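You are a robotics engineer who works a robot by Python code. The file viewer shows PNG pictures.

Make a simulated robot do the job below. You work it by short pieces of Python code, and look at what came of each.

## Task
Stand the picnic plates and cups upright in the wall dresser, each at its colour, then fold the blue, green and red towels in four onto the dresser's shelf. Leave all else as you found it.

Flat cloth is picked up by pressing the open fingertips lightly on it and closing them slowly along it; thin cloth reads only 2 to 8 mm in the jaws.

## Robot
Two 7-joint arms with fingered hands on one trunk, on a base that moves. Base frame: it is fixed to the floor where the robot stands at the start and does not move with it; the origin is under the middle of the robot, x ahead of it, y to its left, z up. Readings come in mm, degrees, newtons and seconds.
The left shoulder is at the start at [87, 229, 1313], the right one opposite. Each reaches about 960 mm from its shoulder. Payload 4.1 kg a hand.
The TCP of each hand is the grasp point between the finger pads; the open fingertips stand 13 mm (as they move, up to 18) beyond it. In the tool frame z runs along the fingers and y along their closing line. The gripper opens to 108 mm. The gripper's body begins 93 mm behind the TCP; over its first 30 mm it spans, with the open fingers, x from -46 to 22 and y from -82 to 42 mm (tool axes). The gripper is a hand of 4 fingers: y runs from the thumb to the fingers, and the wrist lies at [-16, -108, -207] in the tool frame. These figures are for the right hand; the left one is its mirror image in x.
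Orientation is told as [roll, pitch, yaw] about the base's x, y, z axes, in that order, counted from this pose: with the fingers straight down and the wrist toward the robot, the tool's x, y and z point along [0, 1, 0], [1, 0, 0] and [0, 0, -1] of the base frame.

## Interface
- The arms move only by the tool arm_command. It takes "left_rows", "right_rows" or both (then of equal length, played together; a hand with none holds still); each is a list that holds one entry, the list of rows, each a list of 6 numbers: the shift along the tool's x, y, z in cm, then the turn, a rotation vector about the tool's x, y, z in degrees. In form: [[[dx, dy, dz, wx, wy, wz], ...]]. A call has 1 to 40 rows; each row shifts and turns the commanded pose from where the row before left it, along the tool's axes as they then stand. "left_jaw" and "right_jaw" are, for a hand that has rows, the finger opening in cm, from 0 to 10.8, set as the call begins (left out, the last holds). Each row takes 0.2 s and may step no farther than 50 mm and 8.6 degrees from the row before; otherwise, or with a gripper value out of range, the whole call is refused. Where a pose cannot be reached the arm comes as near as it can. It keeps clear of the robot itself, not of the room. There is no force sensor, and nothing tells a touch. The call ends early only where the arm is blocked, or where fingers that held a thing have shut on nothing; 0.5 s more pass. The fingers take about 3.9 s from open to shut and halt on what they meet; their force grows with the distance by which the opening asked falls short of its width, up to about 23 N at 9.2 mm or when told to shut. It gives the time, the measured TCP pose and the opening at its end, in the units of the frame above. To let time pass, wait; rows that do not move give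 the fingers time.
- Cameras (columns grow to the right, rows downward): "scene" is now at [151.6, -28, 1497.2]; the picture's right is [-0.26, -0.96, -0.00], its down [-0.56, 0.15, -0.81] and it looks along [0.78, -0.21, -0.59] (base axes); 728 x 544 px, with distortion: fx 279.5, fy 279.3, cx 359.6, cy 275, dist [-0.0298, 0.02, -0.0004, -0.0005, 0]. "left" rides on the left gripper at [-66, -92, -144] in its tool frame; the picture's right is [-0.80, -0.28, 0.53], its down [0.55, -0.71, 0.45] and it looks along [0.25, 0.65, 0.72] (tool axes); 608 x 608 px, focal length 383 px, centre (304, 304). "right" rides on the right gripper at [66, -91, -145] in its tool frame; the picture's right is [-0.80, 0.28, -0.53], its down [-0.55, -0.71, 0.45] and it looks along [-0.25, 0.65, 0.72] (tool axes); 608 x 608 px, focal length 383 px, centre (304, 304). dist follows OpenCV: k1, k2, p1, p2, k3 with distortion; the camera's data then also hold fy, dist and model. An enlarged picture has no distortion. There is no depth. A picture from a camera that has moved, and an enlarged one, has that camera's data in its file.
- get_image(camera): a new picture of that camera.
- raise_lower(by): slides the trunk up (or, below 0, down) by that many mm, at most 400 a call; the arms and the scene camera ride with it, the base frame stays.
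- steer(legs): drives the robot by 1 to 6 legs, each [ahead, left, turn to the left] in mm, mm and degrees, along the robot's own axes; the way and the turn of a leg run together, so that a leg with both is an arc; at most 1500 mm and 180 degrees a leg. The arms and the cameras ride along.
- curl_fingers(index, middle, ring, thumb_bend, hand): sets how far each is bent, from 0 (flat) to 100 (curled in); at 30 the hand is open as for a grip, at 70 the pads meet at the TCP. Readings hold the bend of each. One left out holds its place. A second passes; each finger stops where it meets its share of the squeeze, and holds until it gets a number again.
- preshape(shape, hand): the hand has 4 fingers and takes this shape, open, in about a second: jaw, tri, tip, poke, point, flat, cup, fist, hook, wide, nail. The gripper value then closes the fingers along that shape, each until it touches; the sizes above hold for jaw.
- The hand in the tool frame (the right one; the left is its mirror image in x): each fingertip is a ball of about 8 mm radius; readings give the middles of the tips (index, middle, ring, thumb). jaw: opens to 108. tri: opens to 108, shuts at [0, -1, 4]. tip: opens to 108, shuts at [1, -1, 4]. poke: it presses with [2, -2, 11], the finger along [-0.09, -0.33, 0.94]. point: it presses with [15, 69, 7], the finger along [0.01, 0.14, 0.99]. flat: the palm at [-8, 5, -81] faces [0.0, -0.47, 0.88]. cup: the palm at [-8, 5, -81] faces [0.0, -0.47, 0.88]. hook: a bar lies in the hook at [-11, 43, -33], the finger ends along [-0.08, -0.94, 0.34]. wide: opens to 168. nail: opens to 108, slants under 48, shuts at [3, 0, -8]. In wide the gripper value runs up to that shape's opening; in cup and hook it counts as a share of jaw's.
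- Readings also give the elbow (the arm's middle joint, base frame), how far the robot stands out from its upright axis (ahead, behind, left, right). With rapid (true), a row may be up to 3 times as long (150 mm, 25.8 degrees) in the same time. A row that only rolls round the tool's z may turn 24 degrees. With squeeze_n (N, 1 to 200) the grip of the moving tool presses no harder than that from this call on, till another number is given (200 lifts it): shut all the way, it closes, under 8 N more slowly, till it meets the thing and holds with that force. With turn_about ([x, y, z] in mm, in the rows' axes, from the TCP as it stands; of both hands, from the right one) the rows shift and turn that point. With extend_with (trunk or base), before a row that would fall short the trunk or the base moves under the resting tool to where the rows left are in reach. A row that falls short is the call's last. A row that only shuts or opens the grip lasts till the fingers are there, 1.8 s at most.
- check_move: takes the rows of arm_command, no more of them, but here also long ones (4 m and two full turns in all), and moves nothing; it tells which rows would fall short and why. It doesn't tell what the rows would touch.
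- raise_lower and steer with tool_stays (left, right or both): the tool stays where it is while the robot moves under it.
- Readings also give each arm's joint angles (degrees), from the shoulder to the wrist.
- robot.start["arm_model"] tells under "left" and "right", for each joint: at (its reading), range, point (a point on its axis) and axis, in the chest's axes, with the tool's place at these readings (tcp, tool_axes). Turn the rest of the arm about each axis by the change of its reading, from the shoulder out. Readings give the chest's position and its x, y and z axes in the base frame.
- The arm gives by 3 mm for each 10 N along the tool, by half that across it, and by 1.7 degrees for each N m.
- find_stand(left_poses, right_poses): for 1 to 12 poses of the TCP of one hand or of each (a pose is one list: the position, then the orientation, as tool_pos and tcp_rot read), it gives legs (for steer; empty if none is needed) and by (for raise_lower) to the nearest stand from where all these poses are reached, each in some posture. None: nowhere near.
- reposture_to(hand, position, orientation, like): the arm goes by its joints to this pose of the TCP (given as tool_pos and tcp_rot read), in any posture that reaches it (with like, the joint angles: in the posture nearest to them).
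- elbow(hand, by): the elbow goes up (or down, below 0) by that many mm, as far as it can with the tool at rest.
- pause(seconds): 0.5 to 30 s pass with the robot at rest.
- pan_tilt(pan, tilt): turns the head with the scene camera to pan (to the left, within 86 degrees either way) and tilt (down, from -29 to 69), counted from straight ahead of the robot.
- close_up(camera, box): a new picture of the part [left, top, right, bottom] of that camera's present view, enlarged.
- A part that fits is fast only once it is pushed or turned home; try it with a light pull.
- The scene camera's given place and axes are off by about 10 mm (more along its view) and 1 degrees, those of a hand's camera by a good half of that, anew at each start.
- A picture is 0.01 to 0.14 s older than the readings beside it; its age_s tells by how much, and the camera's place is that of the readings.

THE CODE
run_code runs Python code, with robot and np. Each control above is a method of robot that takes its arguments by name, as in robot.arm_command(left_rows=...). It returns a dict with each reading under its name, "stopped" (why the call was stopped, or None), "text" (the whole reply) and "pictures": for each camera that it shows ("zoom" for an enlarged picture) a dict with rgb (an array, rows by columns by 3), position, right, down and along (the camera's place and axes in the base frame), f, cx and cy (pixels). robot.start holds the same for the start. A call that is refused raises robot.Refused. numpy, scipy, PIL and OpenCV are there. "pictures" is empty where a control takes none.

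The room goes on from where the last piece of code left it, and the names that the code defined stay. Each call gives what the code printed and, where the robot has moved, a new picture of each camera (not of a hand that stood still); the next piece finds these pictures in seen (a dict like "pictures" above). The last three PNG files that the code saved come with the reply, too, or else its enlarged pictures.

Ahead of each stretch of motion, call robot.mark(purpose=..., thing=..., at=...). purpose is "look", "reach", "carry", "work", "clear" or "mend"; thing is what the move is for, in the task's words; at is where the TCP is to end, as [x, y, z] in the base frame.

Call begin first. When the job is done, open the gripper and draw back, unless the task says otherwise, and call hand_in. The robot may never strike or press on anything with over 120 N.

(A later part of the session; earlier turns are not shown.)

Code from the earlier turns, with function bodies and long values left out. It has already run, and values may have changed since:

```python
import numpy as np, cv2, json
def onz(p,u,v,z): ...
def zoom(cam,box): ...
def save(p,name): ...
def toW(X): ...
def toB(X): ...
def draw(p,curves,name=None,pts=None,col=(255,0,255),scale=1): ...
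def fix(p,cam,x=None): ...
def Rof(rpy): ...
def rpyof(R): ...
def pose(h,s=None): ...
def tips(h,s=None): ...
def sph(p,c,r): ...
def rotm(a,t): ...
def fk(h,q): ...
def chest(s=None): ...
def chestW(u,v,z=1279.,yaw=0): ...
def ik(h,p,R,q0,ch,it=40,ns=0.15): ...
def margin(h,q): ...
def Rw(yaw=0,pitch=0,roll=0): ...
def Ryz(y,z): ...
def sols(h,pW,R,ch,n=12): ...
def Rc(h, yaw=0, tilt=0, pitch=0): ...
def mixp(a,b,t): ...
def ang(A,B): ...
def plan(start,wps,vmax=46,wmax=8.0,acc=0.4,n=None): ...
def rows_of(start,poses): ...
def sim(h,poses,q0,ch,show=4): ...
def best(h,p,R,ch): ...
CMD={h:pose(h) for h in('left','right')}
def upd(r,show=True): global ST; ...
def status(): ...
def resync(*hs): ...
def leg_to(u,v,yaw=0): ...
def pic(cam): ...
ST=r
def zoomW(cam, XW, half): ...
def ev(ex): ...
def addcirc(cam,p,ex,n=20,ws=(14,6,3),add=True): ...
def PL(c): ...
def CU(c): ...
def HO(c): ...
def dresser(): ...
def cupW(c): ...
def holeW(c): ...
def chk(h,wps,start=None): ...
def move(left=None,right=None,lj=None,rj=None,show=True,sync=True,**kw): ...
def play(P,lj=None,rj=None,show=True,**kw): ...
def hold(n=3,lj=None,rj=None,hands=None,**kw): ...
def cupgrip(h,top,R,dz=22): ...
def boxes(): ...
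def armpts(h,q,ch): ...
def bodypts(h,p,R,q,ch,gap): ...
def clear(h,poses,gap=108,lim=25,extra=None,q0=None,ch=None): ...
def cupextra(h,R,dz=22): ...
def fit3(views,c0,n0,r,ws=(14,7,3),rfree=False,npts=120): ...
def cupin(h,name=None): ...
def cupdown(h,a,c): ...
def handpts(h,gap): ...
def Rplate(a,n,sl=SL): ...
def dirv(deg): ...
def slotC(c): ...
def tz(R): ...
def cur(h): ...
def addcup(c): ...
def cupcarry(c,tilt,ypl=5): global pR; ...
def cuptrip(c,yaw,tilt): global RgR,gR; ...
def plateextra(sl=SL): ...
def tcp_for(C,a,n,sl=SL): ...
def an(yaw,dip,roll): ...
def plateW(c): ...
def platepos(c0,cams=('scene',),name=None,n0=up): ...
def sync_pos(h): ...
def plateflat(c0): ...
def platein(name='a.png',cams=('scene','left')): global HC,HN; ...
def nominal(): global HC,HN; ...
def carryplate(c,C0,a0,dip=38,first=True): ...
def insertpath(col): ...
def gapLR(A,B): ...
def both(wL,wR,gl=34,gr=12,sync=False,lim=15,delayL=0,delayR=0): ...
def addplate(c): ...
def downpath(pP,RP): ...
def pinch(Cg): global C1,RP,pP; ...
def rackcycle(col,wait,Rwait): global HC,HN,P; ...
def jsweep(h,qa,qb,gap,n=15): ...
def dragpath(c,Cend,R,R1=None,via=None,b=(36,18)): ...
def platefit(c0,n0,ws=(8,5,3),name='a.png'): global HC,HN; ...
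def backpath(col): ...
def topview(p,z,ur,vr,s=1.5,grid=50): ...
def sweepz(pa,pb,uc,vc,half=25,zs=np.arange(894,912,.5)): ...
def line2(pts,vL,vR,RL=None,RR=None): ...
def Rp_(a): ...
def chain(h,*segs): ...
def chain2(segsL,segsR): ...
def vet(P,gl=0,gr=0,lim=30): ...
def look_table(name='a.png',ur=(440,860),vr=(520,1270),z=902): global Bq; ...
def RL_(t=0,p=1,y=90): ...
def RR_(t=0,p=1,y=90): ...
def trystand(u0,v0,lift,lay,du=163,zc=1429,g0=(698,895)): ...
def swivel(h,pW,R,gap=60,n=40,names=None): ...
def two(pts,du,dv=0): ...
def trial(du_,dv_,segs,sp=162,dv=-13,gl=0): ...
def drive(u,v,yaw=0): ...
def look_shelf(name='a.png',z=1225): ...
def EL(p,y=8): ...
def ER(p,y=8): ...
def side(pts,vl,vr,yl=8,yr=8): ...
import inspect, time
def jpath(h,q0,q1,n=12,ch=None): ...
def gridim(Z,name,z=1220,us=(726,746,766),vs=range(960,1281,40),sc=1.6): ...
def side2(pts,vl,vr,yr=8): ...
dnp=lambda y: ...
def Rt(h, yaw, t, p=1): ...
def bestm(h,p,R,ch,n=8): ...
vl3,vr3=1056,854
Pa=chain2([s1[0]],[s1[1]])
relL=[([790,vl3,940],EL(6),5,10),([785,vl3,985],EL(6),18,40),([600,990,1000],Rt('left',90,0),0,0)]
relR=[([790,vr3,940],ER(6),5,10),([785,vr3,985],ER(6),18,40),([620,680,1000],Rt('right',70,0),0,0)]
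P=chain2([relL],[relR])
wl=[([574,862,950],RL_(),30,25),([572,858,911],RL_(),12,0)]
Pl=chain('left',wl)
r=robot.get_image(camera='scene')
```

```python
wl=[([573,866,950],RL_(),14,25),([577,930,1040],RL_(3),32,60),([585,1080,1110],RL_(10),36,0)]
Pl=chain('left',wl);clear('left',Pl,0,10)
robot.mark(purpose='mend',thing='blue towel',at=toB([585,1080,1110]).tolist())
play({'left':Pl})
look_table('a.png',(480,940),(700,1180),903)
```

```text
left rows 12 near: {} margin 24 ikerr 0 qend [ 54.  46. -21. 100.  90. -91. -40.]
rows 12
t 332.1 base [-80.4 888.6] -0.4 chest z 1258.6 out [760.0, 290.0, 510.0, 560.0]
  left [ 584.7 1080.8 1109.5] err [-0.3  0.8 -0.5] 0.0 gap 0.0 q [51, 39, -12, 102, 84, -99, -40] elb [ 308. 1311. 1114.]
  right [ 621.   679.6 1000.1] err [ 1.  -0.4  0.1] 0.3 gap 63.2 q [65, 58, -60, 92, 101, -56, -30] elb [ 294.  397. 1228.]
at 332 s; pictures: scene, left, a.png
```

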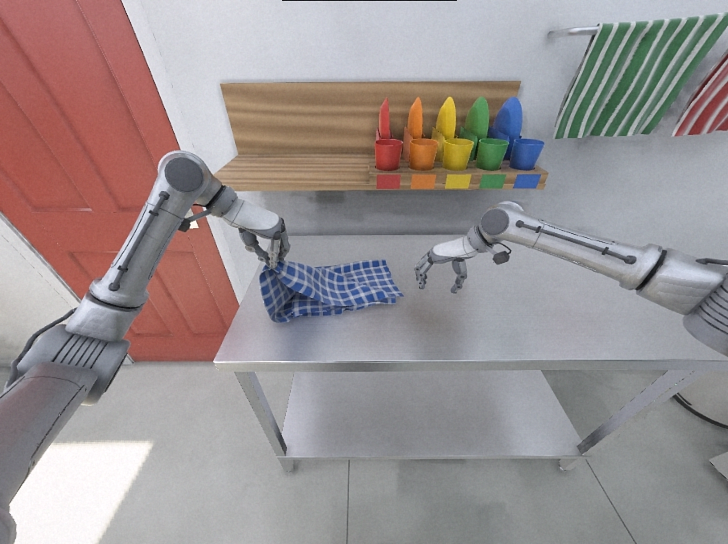

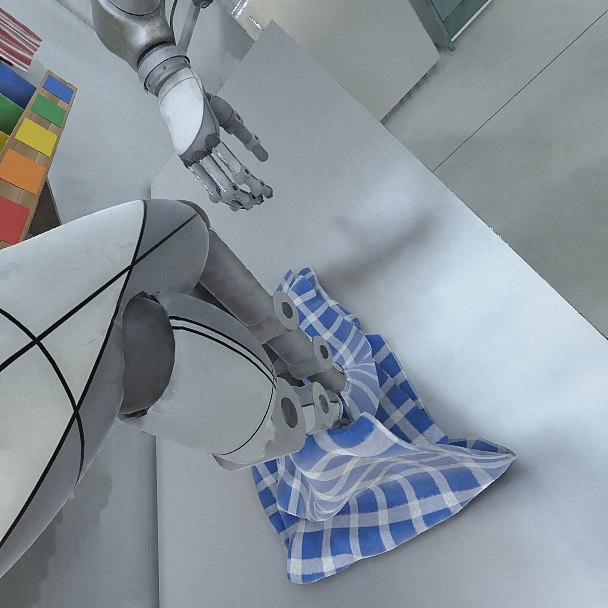

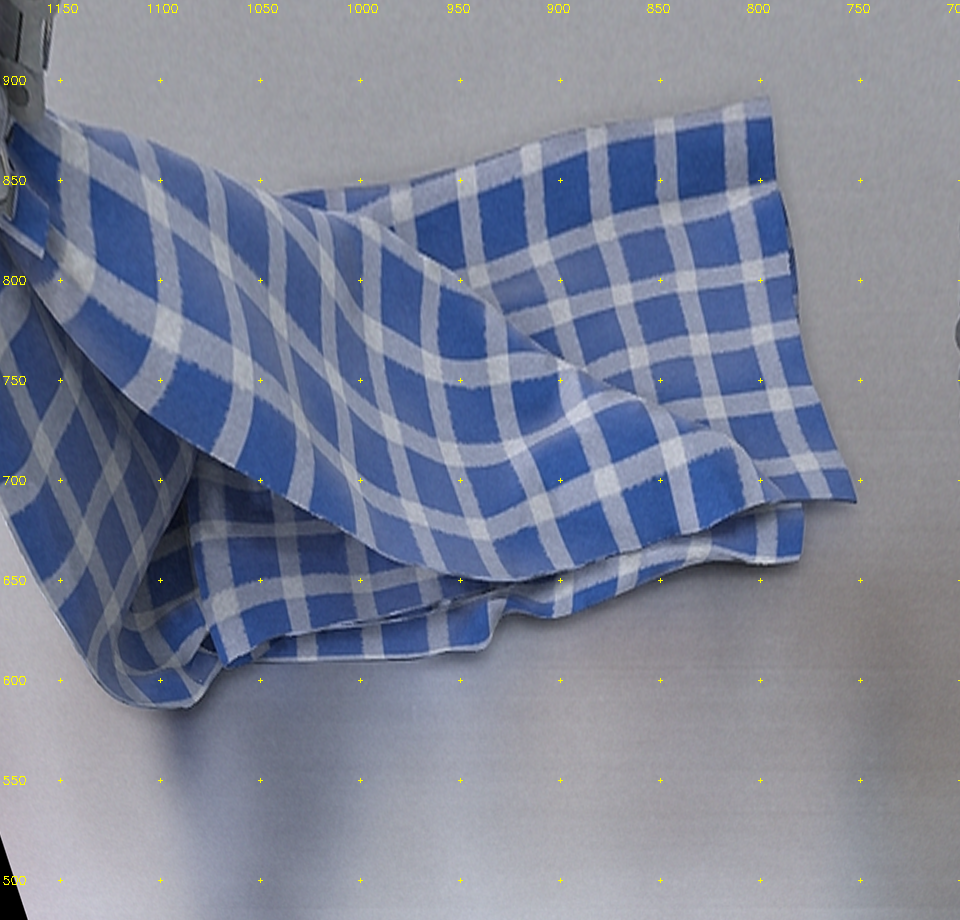

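```python
robot.mark(purpose='mend',thing='blue towel',at=toB([666,818,950]).tolist())
upd(robot.preshape(shape='tip',hand='right'),False)
p_,R_=pose('right');print('tips in tool',((np.array(tips('right'))-p_)@R_).round())
wl=[([590,1190,1155],RL_(10),25,0)];wr=[([655,790,975],Rt('right',88,0),30,30),([664,816,955],Rt('right',90,0),20,0)]
P=chain2([wl],[wr]);ok=vet(P,0,56,15)
if ok:
    play(P,rj=54)
    p_,R_=pose('right');print('tips in tool',((np.array(tips('right'))-p_)@R_).round())
    look_table('a.png',(560,800),(700,980),903)
```

```text
tips in tool [[ -0.  60.   3.]
 [-10.  -4. -49.]
 [-28.  -7. -56.]
 [ -7. -61.   2.]]
left rows 7 near: {} margin 16 ikerr 0 qend [ 55.  53. -13.  92.  97. -98. -49.]
right rows 7 near: {} margin 47 ikerr 0 qend [ 71.  32. -58.  63. 103. -68. -54.]
hands apart (310, 3, (np.int64(10), np.int64(3)))
reach ok
rows 7
t 335.9 base [-80.4 888.6] -0.3 chest z 1259.6 out [810.0, 290.0, 580.0, 420.0]
  left [ 590.3 1190.8 1155. ] err [0.3 0.8 0. ] 0.0 gap 0.0 q [54, 53, -12, 93, 97, -99, -49] elb [ 284. 1378. 1178.]
  right [665.9 815.  955.4] err [ 1.9 -1.   0.4] 0.1 gap 54.6 q [72, 33, -61, 64, 106, -66, -54] elb [ 372.  546. 1198.]
tips in tool [[ -0.  34.   5.]
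 [-10.  -4. -51.]
 [-27.  -8. -59.]
 [ -2. -35.   3.]]
at 336 s; pictures: scene, right, left, a.png
```

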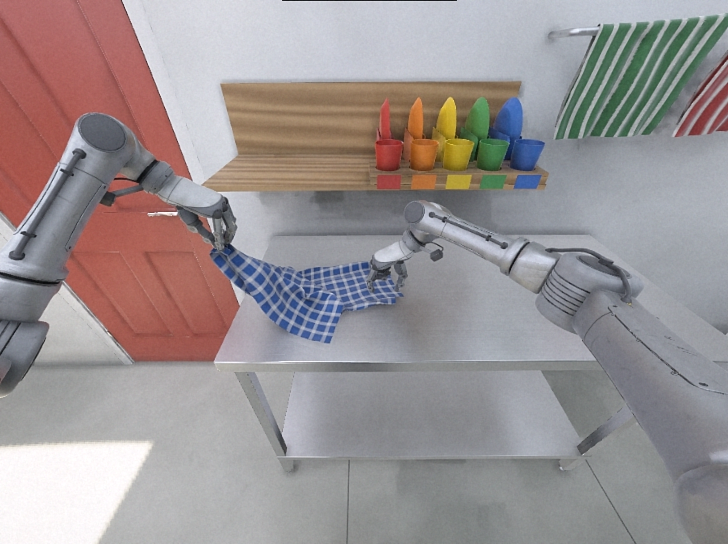

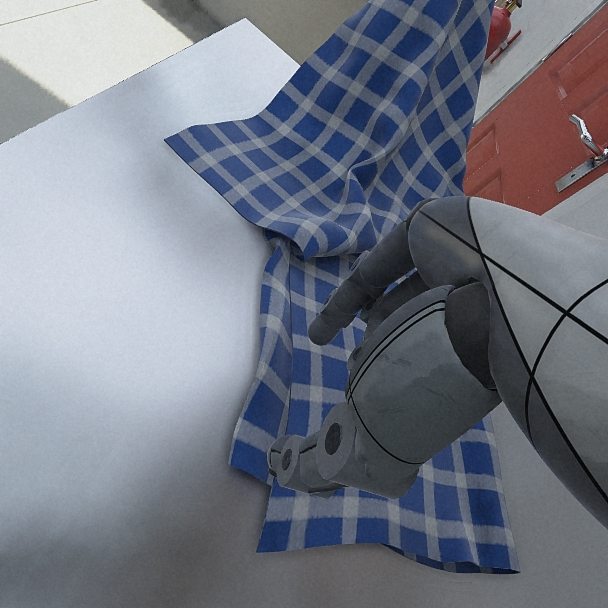

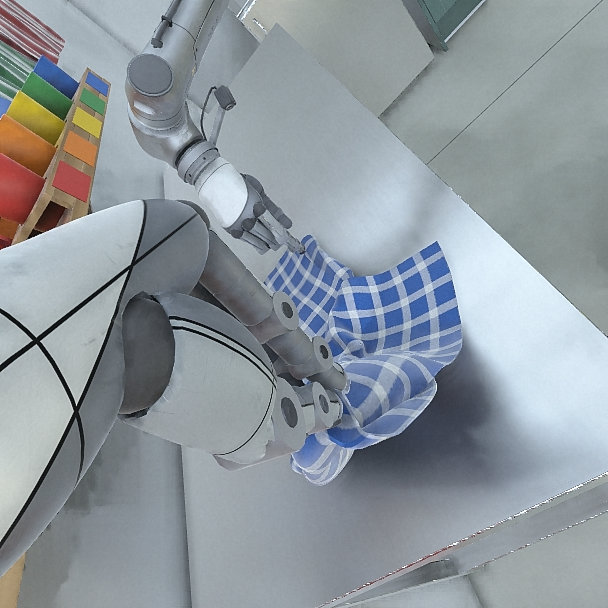

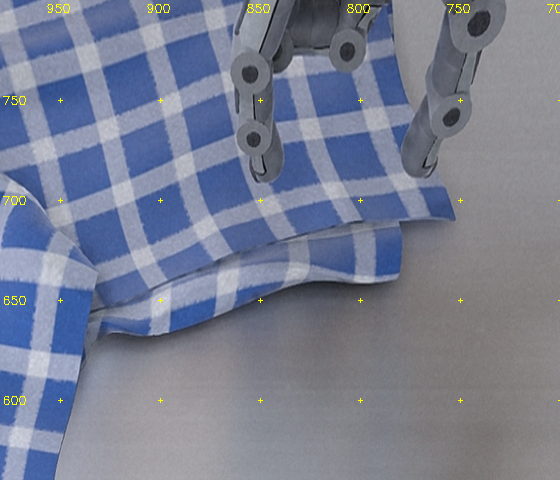

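```python
Rq=Rt('right',102,0)
ZR=fix(pic('right'),'right')
print([toW(onz(ZR,*a,902)).round().tolist() for a in [(228,465),(268,483),(240,420),(255,370),(262,290),(289,400),(292,340)]])
wr=[([664,824,935],Rq,16,10),([663.5,824,911],Rq,10,0)]
Pr=chain('right',wr);clear('right',Pr,56,5);r=chk('right',wr)
if 'every row' in r['text']:
    robot.mark(purpose='mend',thing='blue towel',at=toB([664,824,911]).tolist())
    play({'right':Pr},show=False);print(toW(np.array(tips('right')))[[0,3]])
    hold(9,rj=0,squeeze_n=23)
    save(zoom('right',[180,280,420,520]),'a.png')
```

```text
[[662.0, 780.0, 902.0], [686.0, 781.0, 902.0], [658.0, 804.0, 902.0], [654.0, 835.0, 902.0], [635.0, 892.0, 902.0], [682.0, 830.0, 902.0], [669.0, 870.0, 902.0]]
right rows 6 near: {'table': (1, 'row', 5, 'part', 12)} margin 39 ikerr 0 qend [ 71.  23. -56.  46. 105. -76. -75.]
every row is in reach
right fingertips at the last pose, as now bent (base frame): [[900.0, 597.0, 907.0], [905.0, 557.0, 962.0], [922.0, 551.0, 971.0], [895.0, 528.0, 908.0]]
[[658.8 856.9 909.8]
 [674.9 789.8 910.7]]
rows 9
t 342.8 base [-80.4 888.6] -0.3 chest z 1259.7 out [840.0, 290.0, 580.0, 360.0]
  left [ 589.5 1190.4 1154.9] err [-0.5  0.4 -0.1] 0.0 gap 0.0 q [54, 52, -12, 93, 97, -99, -49] elb [ 284. 1377. 1178.]
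  right [666.  824.2 914. ] err [2.5 0.2 3. ] 0.4 gap 0.0 q [72, 24, -58, 48, 107, -75, -74] elb [ 380.  602. 1181.]
at 343 s; pictures: scene, right, a.png
```

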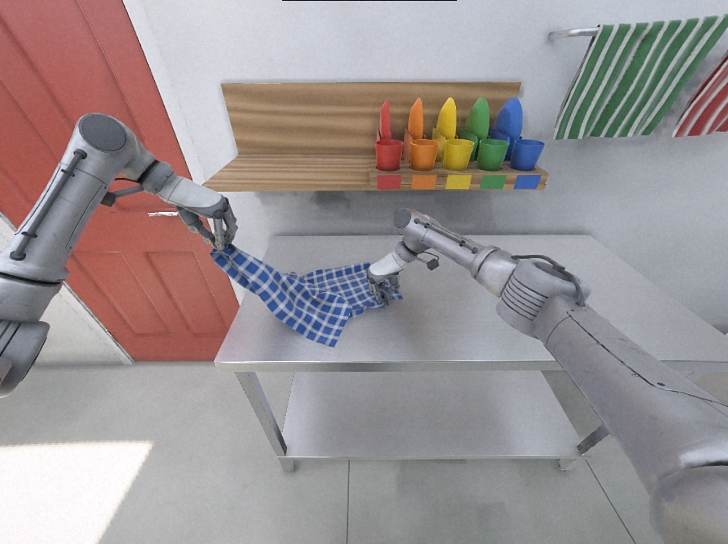

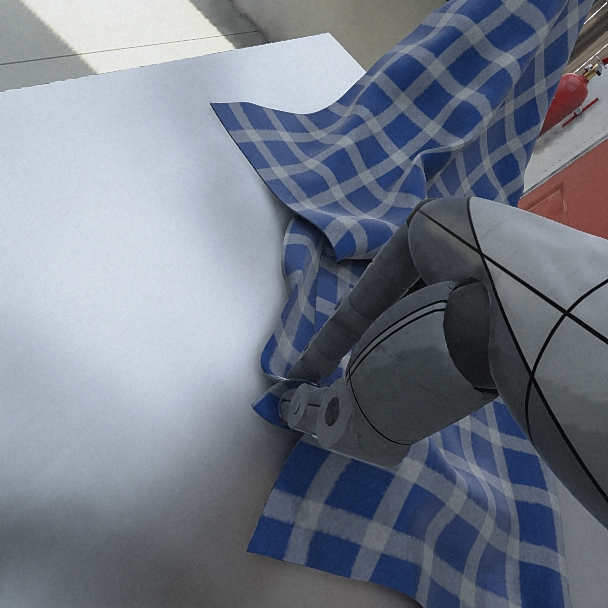

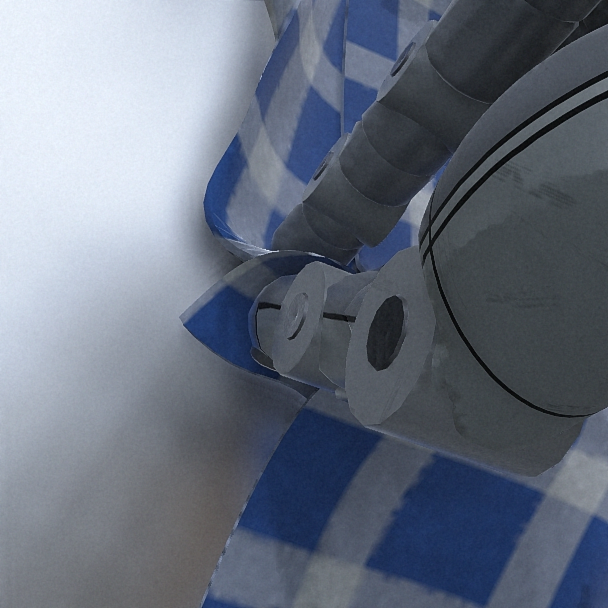

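```python
def sheet(pts,sp,vc=890,yl=90,yr=90):
    return [([u,vc+sp/2,z],Rt('left',yl,t),s,b) for u,z,t,s,b in pts],[([u,vc-sp/2,z],Rt('right',yr,t),s,b) for u,z,t,s,b in pts]
wl=[([560,1170,1160],RL_(10),0,60),([520,1140,1170],RL_(12),0,0)]
wr=[([660,824,945],Rq,12,25),([610,770,1070],Rt('right',95,6),30,60),([520,640,1170],Rt('right',90,12),34,0)]
P=chain2([wl],[wr]);ok=vet(P,0,0,15)
qq={}
for h in P:
    q=np.array(ST[h+'_joint angles'])
    for p,R in P[h]: q,e,_=ik(h,p,R,q,chest(),8,.04)
    qq[h]=q
ch2=chestW(-80.4,888.6,1410)
fold=sheet([(440,1320,20,30,0),(560,1200,15,30,50),(700,1060,25,30,40),(640,1060,15,30,40),(520,990,5,30,40),(455,925,3,20,0)],520)
for i,h in enumerate(('left','right')):
    st=(P[h][-1][0]+[0,0,150],P[h][-1][1]);Pp=plan(st,fold[i]);clear(h,Pp,0,30,q0=qq[h],ch=ch2);sim(h,Pp,qq[h],ch2,4)
```

```text
left rows 14 near: {} margin 17 ikerr 0 qend [ 52.  63. -20. 112. 104. -85. -37.]
right rows 14 near: {'table': (10, 'row', 0, 'part', 0)} margin 32 ikerr 0 qend [ 64.  74. -40. 112. 114. -70. -43.]
hands apart (310, 5, (np.int64(10), np.int64(7)))
reach ok
left rows 27 near: {'table': (15, 'row', 26, 'part', 4)} margin 16 ikerr 0 qend [ 26.  52. -41. 100.  87. -62. -60.]
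0 [ 509. 1141. 1320.] [ 52.  64. -20. 113. 104. -83. -38.] e 0 m 31 elb [ 231. 1430. 1363.] wr [ 478. 1253. 1523.]
4 [ 472. 1150. 1288.] [ 42.  72. -18. 125. 102. -72. -39.] e 0 m 19 elb [ 175. 1465. 1361.] wr [ 422. 1262. 1488.]
8 [ 555. 1150. 1205.] [ 46.  62. -30. 108.  96. -72. -50.] e 0 m 36 elb [ 223. 1426. 1324.] wr [ 514. 1262. 1407.]
12 [ 637. 1150. 1123.] [ 48.  52. -36.  89.  90. -66. -64.] e 0 m 49 elb [ 259. 1380. 1286.] wr [ 581. 1262. 1320.]
16 [ 646. 1150. 1057.] [ 47.  46. -38.  79.  91. -66. -70.] e 0 m 49 elb [ 272. 1352. 1263.] wr [ 604. 1262. 1258.]
20 [ 543. 1150. 1003.] [ 37.  52. -40.  93.  91. -66. -61.] e 0 m 49 elb [ 217. 1391. 1240.] wr [ 535. 1262. 1209.]
24 [ 477. 1150.  947.] [ 29.  53. -42.  99.  89. -62. -60.] e 0 m 45 elb [ 175. 1407. 1218.] wr [ 480. 1262. 1152.]
26 [ 455. 1150.  925.] [ 27.  53. -43. 101.  88. -60. -60.] e 0 m 43 elb [ 161. 1410. 1210.] wr [ 461. 1262. 1131.]
right rows 27 near: {'table': (15, 'row', 26, 'part', 4)} margin 15 ikerr 0 qend [ 31.  57. -51. 101.  92. -54. -60.]
0 [ 509.  639. 1320.] [ 63.  75. -40. 113. 113. -69. -42.] e 0 m 31 elb [ 209.  330. 1441.] wr [ 478.  527. 1523.]
4 [ 472.  630. 1288.] [ 53.  83. -37. 125. 108. -59. -43.] e 0 m 19 elb [ 158.  303. 1438.] wr [ 421.  518. 1488.]
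8 [ 555.  630. 1205.] [ 53.  68. -43. 108. 102. -62. -51.] e 0 m 36 elb [ 221.  341. 1375.] wr [ 514.  518. 1407.]
12 [ 637.  630. 1123.] [ 52.  56. -45.  90.  96. -59. -65.] e 0 m 54 elb [ 262.  388. 1319.] wr [ 581.  518. 1320.]
16 [ 646.  630. 1057.] [ 50.  49. -45.  79.  96. -61. -71.] e 0 m 54 elb [ 276.  418. 1285.] wr [ 604.  518. 1258.]
20 [ 543.  630. 1003.] [ 40.  54. -46.  93.  95. -61. -62.] e 0 m 51 elb [ 223.  381. 1262.] wr [ 535.  518. 1209.]
24 [477. 630. 947.] [ 32.  56. -47.  99.  92. -58. -60.] e 0 m 45 elb [ 183.  366. 1237.] wr [ 480.  518. 1152.]
26 [455. 630. 925.] [ 29.  56. -47. 101.  90. -56. -60.] e 0 m 43 elb [ 169.  363. 1227.] wr [ 460.  518. 1131.]
at 343 s; pictures: scene
```

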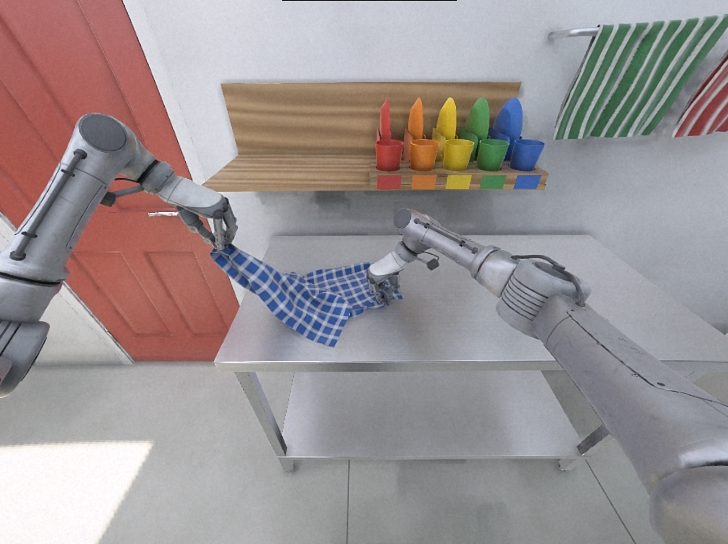

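```python
robot.mark(purpose='mend',thing='blue towel',at=toB([520,640,1335]).tolist())
play(P,show=False)
Rk={h:CMD[h][1] for h in CMD}
upd(robot.raise_lower(by=165),False);resync()
for h in CMD: CMD[h]=(CMD[h][0],Rk[h])
status()
save(zoomW('scene',[520,890,1120],420),'a.png')
```

```text
t 349.5 base [-80.4 888.6] -0.4 chest z 1425.1 out [640.0, 290.0, 590.0, 630.0]
  left [ 520.1 1139.7 1334. ] err [0. 0. 0.] 0.1 gap 0.0 q [48, 54, -9, 113, 99, -96, -35] elb [ 259. 1396. 1326.]
  right [ 521.4  638.9 1334.8] err [0. 0. 0.] 0.2 gap 0.0 q [70, 77, -48, 112, 117, -66, -44] elb [ 214.  329. 1482.]
at 350 s; pictures: scene, right, left, a.png
```

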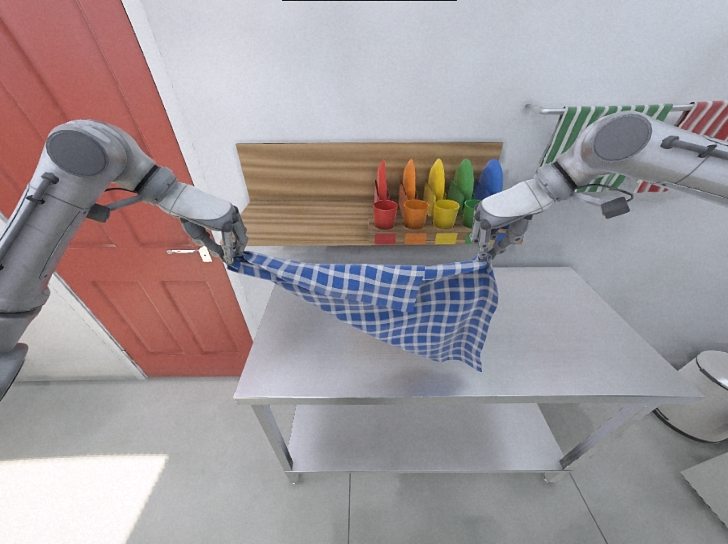

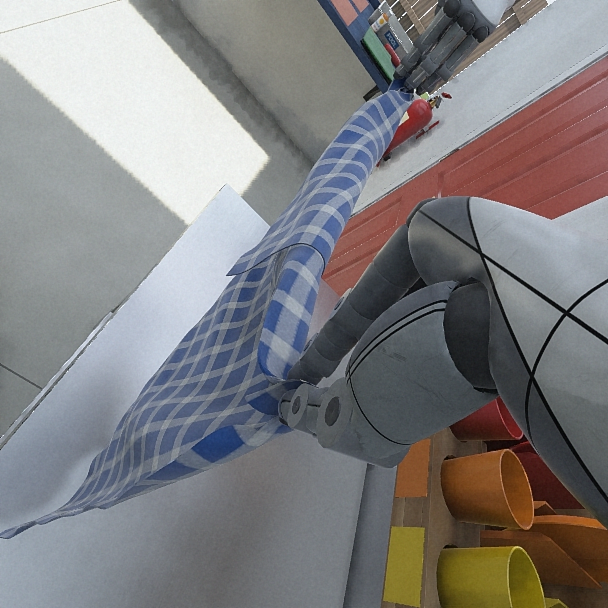

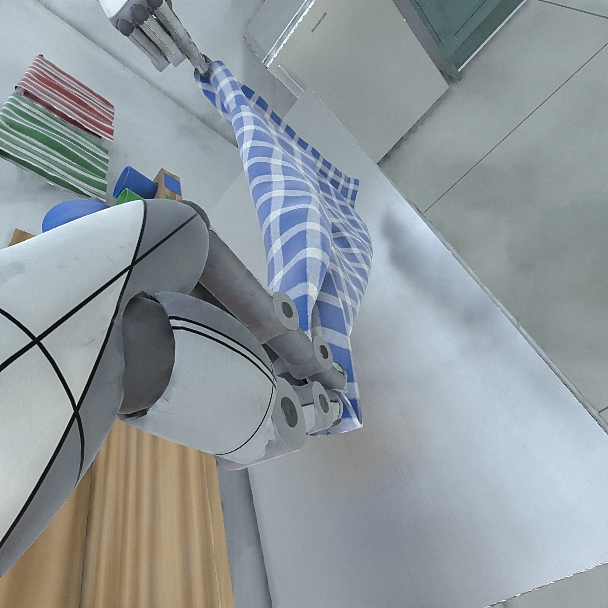

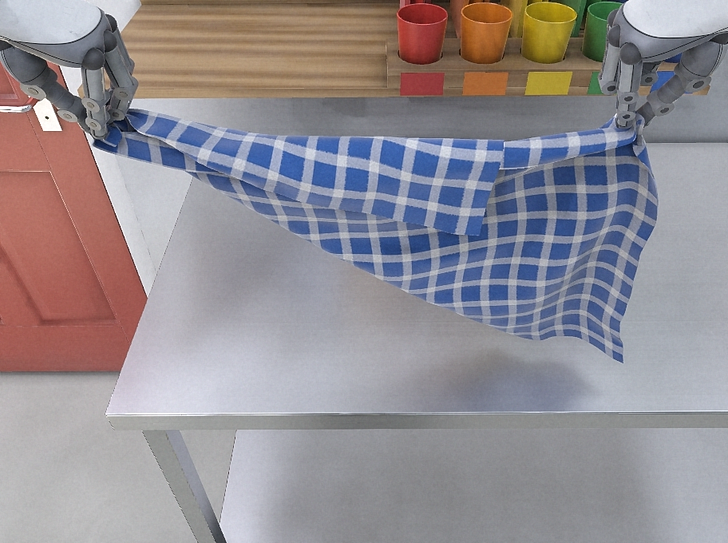

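```python
D=[(15,45),(45,115),(45,115),(-40,0),(-60,-40),(-20,30),(45,115),(45,115),(-40,0),(-60,-40),(-40,-15),(-20,0),(-10,5),(-10,5)]
P={h:[(CMD[h][0]+toB([du,0,dz]),CMD[h][1]) for du,dz in D] for h in CMD}
gapLR(clear('left',P['left'],0,40),clear('right',P['right'],0,40))
r=robot.check_move(**{h+'_rows':[rows_of(CMD[h],P[h])] for h in P});print(r['text'][:200])
if 'every row' in r['text']:
    robot.mark(purpose='mend',thing='blue towel',at=P['right'][-1][0].tolist())
    play(P,rapid=True)
    save(zoomW('scene',[520,890,1120],420),'a.png')
```

```text
left rows 14 near: {} margin 13 ikerr 0 qend [ 52.  66. -20. 114. 106. -83. -37.]
right rows 14 near: {} margin 19 ikerr 0 qend [ 66.  77. -43. 113. 116. -68. -43.]
hands apart (333, 7, (np.int64(28), np.int64(28)))
every row is in reach
left fingertips at the last pose, as now bent (base frame): [[844.0, 913.0, 1334.0], [862.0, 906.0, 1337.0], [878.0, 903.0, 1346.0], [855.0, 921.0, 1336.0]]
right fingertips at t
rows 14
t 354.3 base [-80.5 888.7] -0.3 chest z 1424.3 out [630.0, 290.0, 620.0, 630.0]
  left [ 510.1 1139.4 1339.1] err [-0.1 -0.3  0.1] 0.1 gap 0.0 q [50, 62, -15, 115, 104, -88, -35] elb [ 241. 1422. 1363.]
  right [ 511.5  639.2 1339.6] err [ 0.1  0.3 -0.2] 0.2 gap 0.0 q [69, 78, -47, 114, 118, -66, -43] elb [ 207.  326. 1484.]
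at 354 s; pictures: scene, right, left, a.png
```

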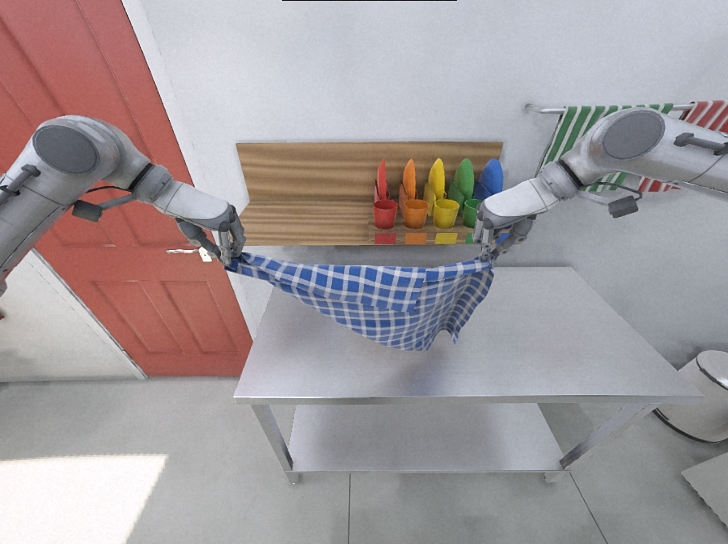

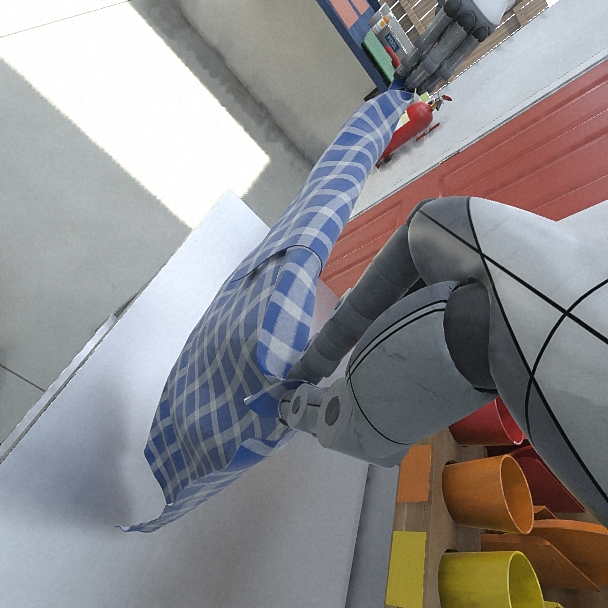

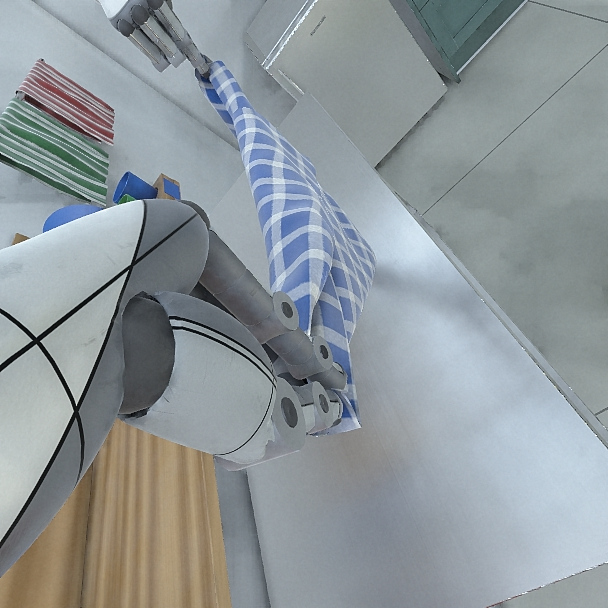

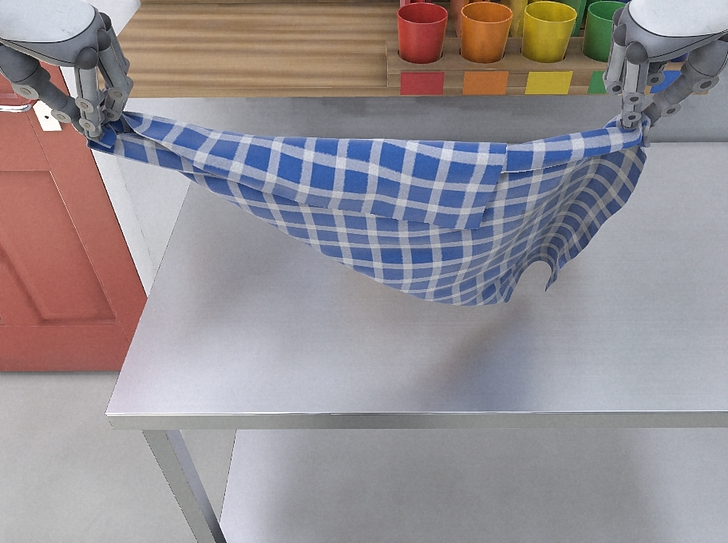

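```python
def tiltwp(ths):
    wl=[];wr=[]
    for th in ths:
        f=th/78;c=np.cos(np.radians(th));s=np.sin(np.radians(th));zc=1339-70*f
        wl.append(([520,889+250*c,zc-250*s],Rt('left',90,12,1+38*f),40,60));wr.append(([520,889-250*c,zc+250*s],Rt('right',90,12+25*f,1+15*f),40,60))
    return wl,wr
wl,wr=tiltwp([20,40,60,78])
P=chain2([wl],[wr]);ok=vet(P,0,0,30)
if ok:
    robot.mark(purpose='mend',thing='blue towel',at=P['right'][-1][0].tolist())
    play(P)
    save(zoomW('scene',[520,890,1200],420),'a.png')
```

```text
left rows 12 near: {} margin 29 ikerr 0 qend [ 26.  28. -23.  90. 104. -63. -81.]
right rows 12 near: {} margin 23 ikerr 0 qend [ 83.  64. -43. 121.  97. -52. -26.]
hands apart (336, 0, (np.int64(28), np.int64(28)))
reach ok
rows 12
t 359.8 base [-80.4 888.6] -0.4 chest z 1425.3 out [640.0, 290.0, 470.0, 570.0]
  left [ 519.7  941.9 1025.4] err [-0.3  1.   0.9] 0.1 gap 0.0 q [25, 27, -21, 91, 102, -65, -80] elb [ 189. 1276. 1127.]
  right [ 518.8  836.9 1514. ] err [-1.2 -0.1  0.5] 0.1 gap 0.0 q [85, 65, -45, 122, 98, -50, -25] elb [ 283.  394. 1523.]
at 360 s; pictures: scene, right, left, a.png
```

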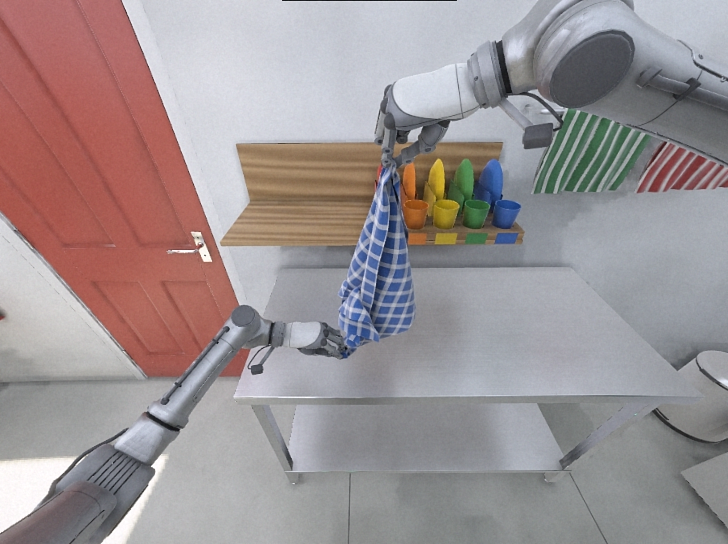

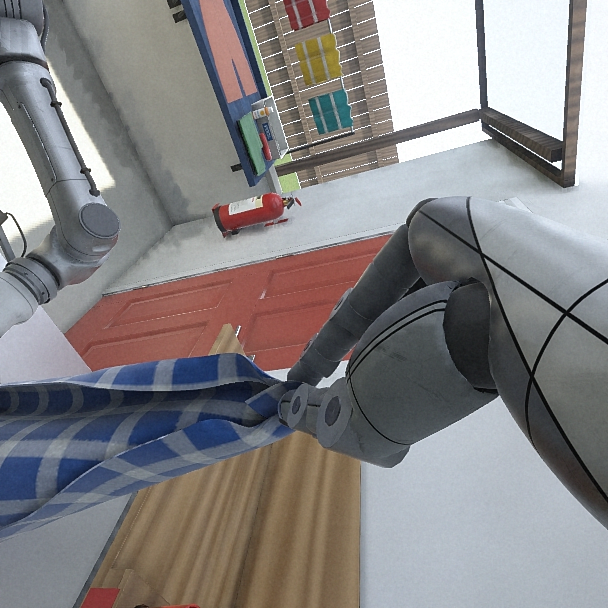

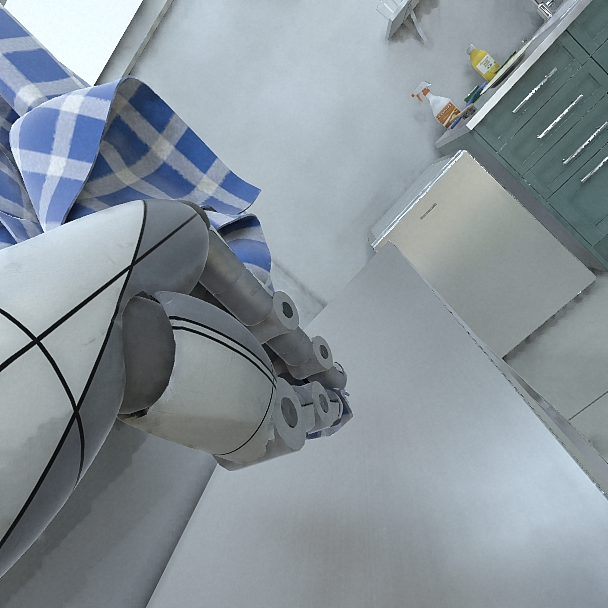

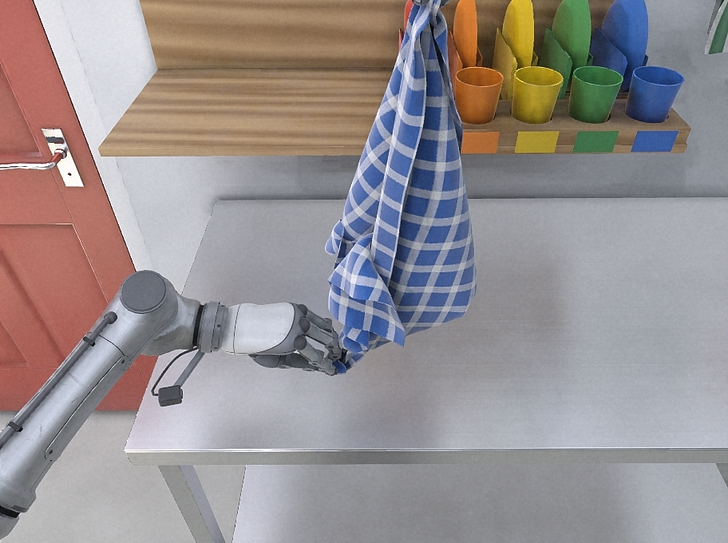

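```python
wl=[([470,880,1028],None,30,40),([425,795,1048],None,30,0)];wr=[([555,860,1514],None,30,40),([595,890,1505],None,30,0)]
P=chain2([wl],[wr]);ok=vet(P,0,0,30)
if ok:
    robot.mark(purpose='mend',thing='blue towel',at=P['left'][-1][0].tolist())
    play(P)
    save(zoomW('scene',[520,860,1150],300),'a.png')
```

```text
left rows 8 near: {} margin 34 ikerr 0 qend [ 21.  20. -36. 110.  80. -51. -59.]
right rows 8 near: {} margin 24 ikerr 0 qend [ 87.  52. -49. 106.  94. -51. -32.]
hands apart (333, 6, (np.int64(21), np.int64(0)))
reach ok
rows 8
t 365.0 base [-80.4 888.6] -0.4 chest z 1425.3 out [690.0, 290.0, 410.0, 500.0]
  left [ 425.2  795.3 1048.6] err [0.2 0.3 0.6] 0.1 gap 0.0 q [20, 19, -35, 111, 78, -52, -59] elb [ 154. 1223. 1088.]
  right [ 594.3  890.1 1505. ] err [-0.7  0.1  0. ] 0.2 gap 0.0 q [88, 53, -50, 107, 94, -51, -31] elb [ 336.  460. 1513.]
at 365 s; pictures: scene, right, left, a.png
```

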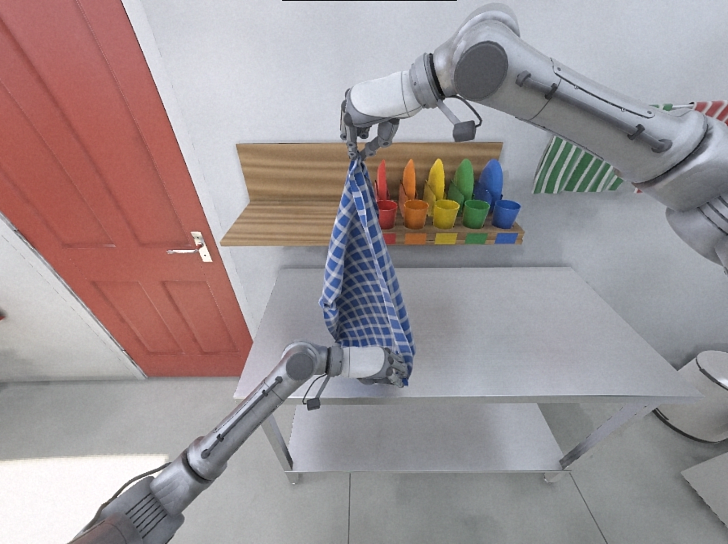

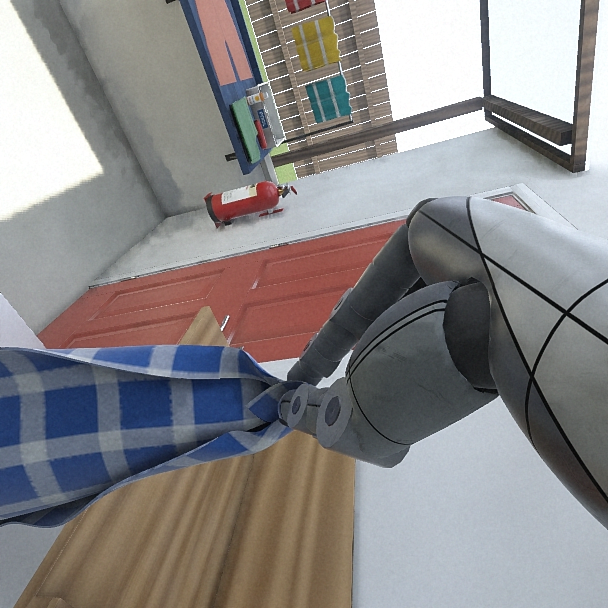

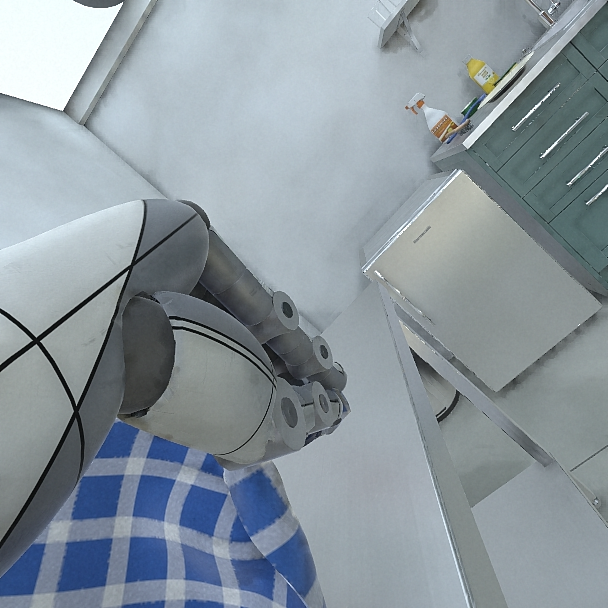

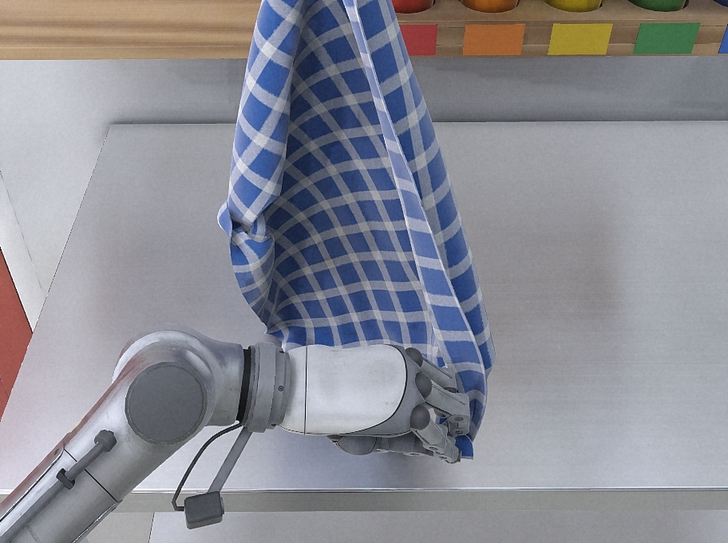

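```python
wl=[([390,950,1075],Rt('left',90,14,32),40,70),([400,1090,1205],Rt('left',90,17,14),40,70),([435,1145,1335],Rt('left',90,20,1),36,0)]
wr=[([585,812,1500],Rt('right',90,34,14),40,70),([515,680,1415],Rt('right',90,26,6),40,70),([435,635,1335],Rt('right',90,20,1),36,0)]
P=chain2([wl],[wr]);print([int(np.linalg.norm(a[0]-b[0])) for a,b in zip(P['left'],P['right'])]);ok=vet(P,0,0,30)
dmax=max(np.linalg.norm(a[0]-b[0]) for a,b in zip(P['left'],P['right']))
if ok and dmax<522:
    robot.mark(purpose='mend',thing='blue towel',at=P['left'][-1][0].tolist())
    play(P);time.sleep(1.5)
    Z=fix(zoomW('scene',[450,890,1120],430),'scene');save(Z,'a.png')
```

```text
[492, 483, 476, 470, 462, 454, 448, 448, 453, 460, 468, 476, 489, 503, 510]
left rows 15 near: {} margin 7 ikerr 0 qend [ 37.  74.  -8. 133. 104. -75. -33.]
right rows 15 near: {} margin 11 ikerr 0 qend [ 58.  91. -39. 133. 113. -54. -40.]
hands apart (337, 1, (np.int64(28), np.int64(28)))
reach ok
rows 15
t 371.2 base [-80.4 888.6] -0.4 chest z 1424.8 out [550.0, 290.0, 660.0, 670.0]
  left [ 434.3 1145.4 1335.9] err [-0.7  0.4  0.9] 0.3 gap 0.0 q [36, 70, -3, 133, 104, -80, -32] elb [ 170. 1465. 1355.]
  right [ 434.3  635.2 1335.6] err [-0.7  0.2  0.6] 0.0 gap 0.0 q [62, 93, -44, 134, 114, -52, -41] elb [ 122.  292. 1511.]
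at 373 s; pictures: scene, right, left, a.png
```

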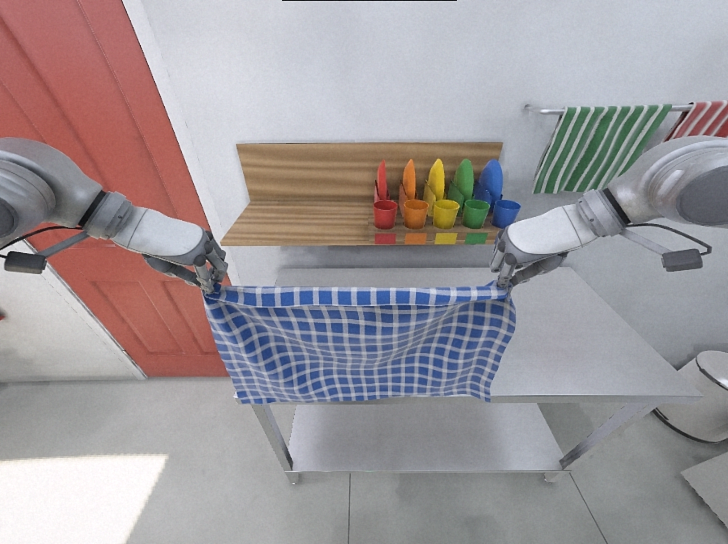

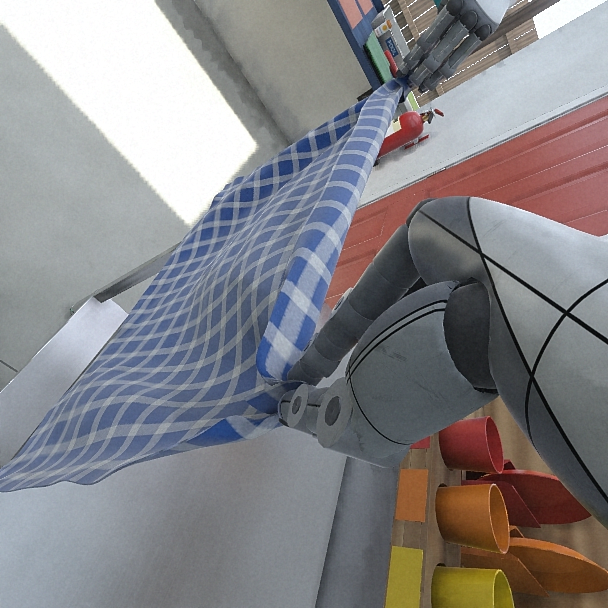

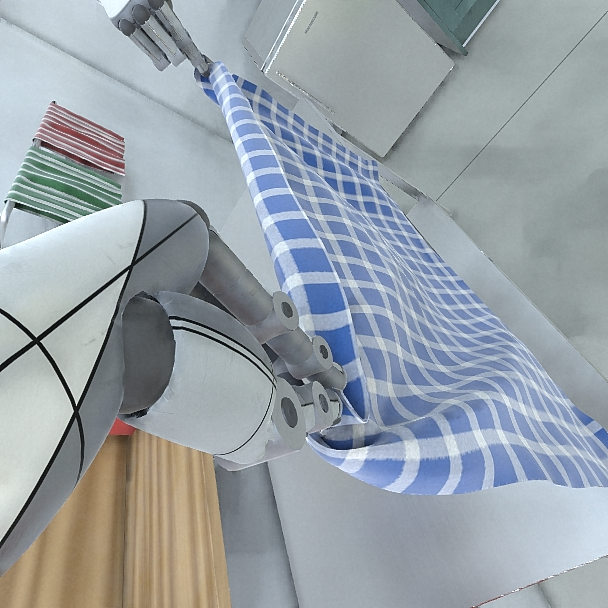

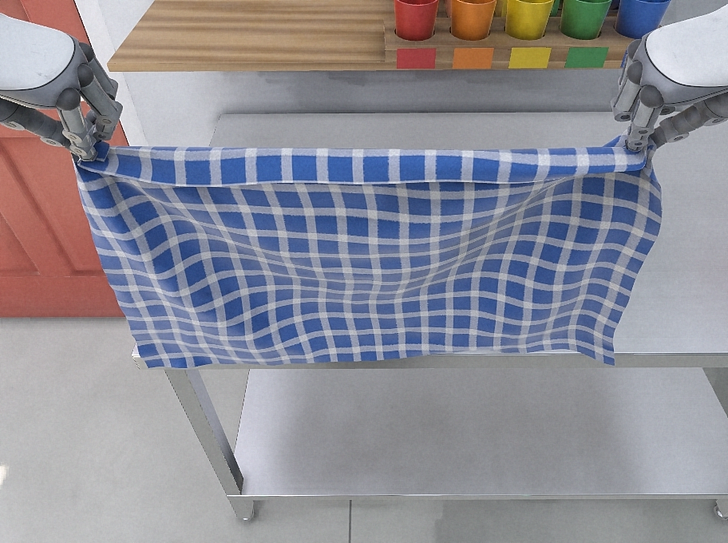

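```python
Z=fix(zoomW('scene',[450,890,900],400),'scene');ZL=fix(zoom('left',[340,140,608,500]),'left');ZR=fix(zoom('right',[0,170,330,500]),'right')
edge=[toB(np.array([[467,v,z] for v in np.linspace(450,1241,10)])) for z in (899,871)]
draw(Z,edge,'a.png',scale=1.5);draw(ZL,edge,'b.png');draw(ZR,edge,'c.png');print(ZL['rgb'].shape,ZR['rgb'].shape)
```

```text
(608, 608, 3) (608, 608, 3)
at 375 s; pictures: a.png, b.png, c.png
```

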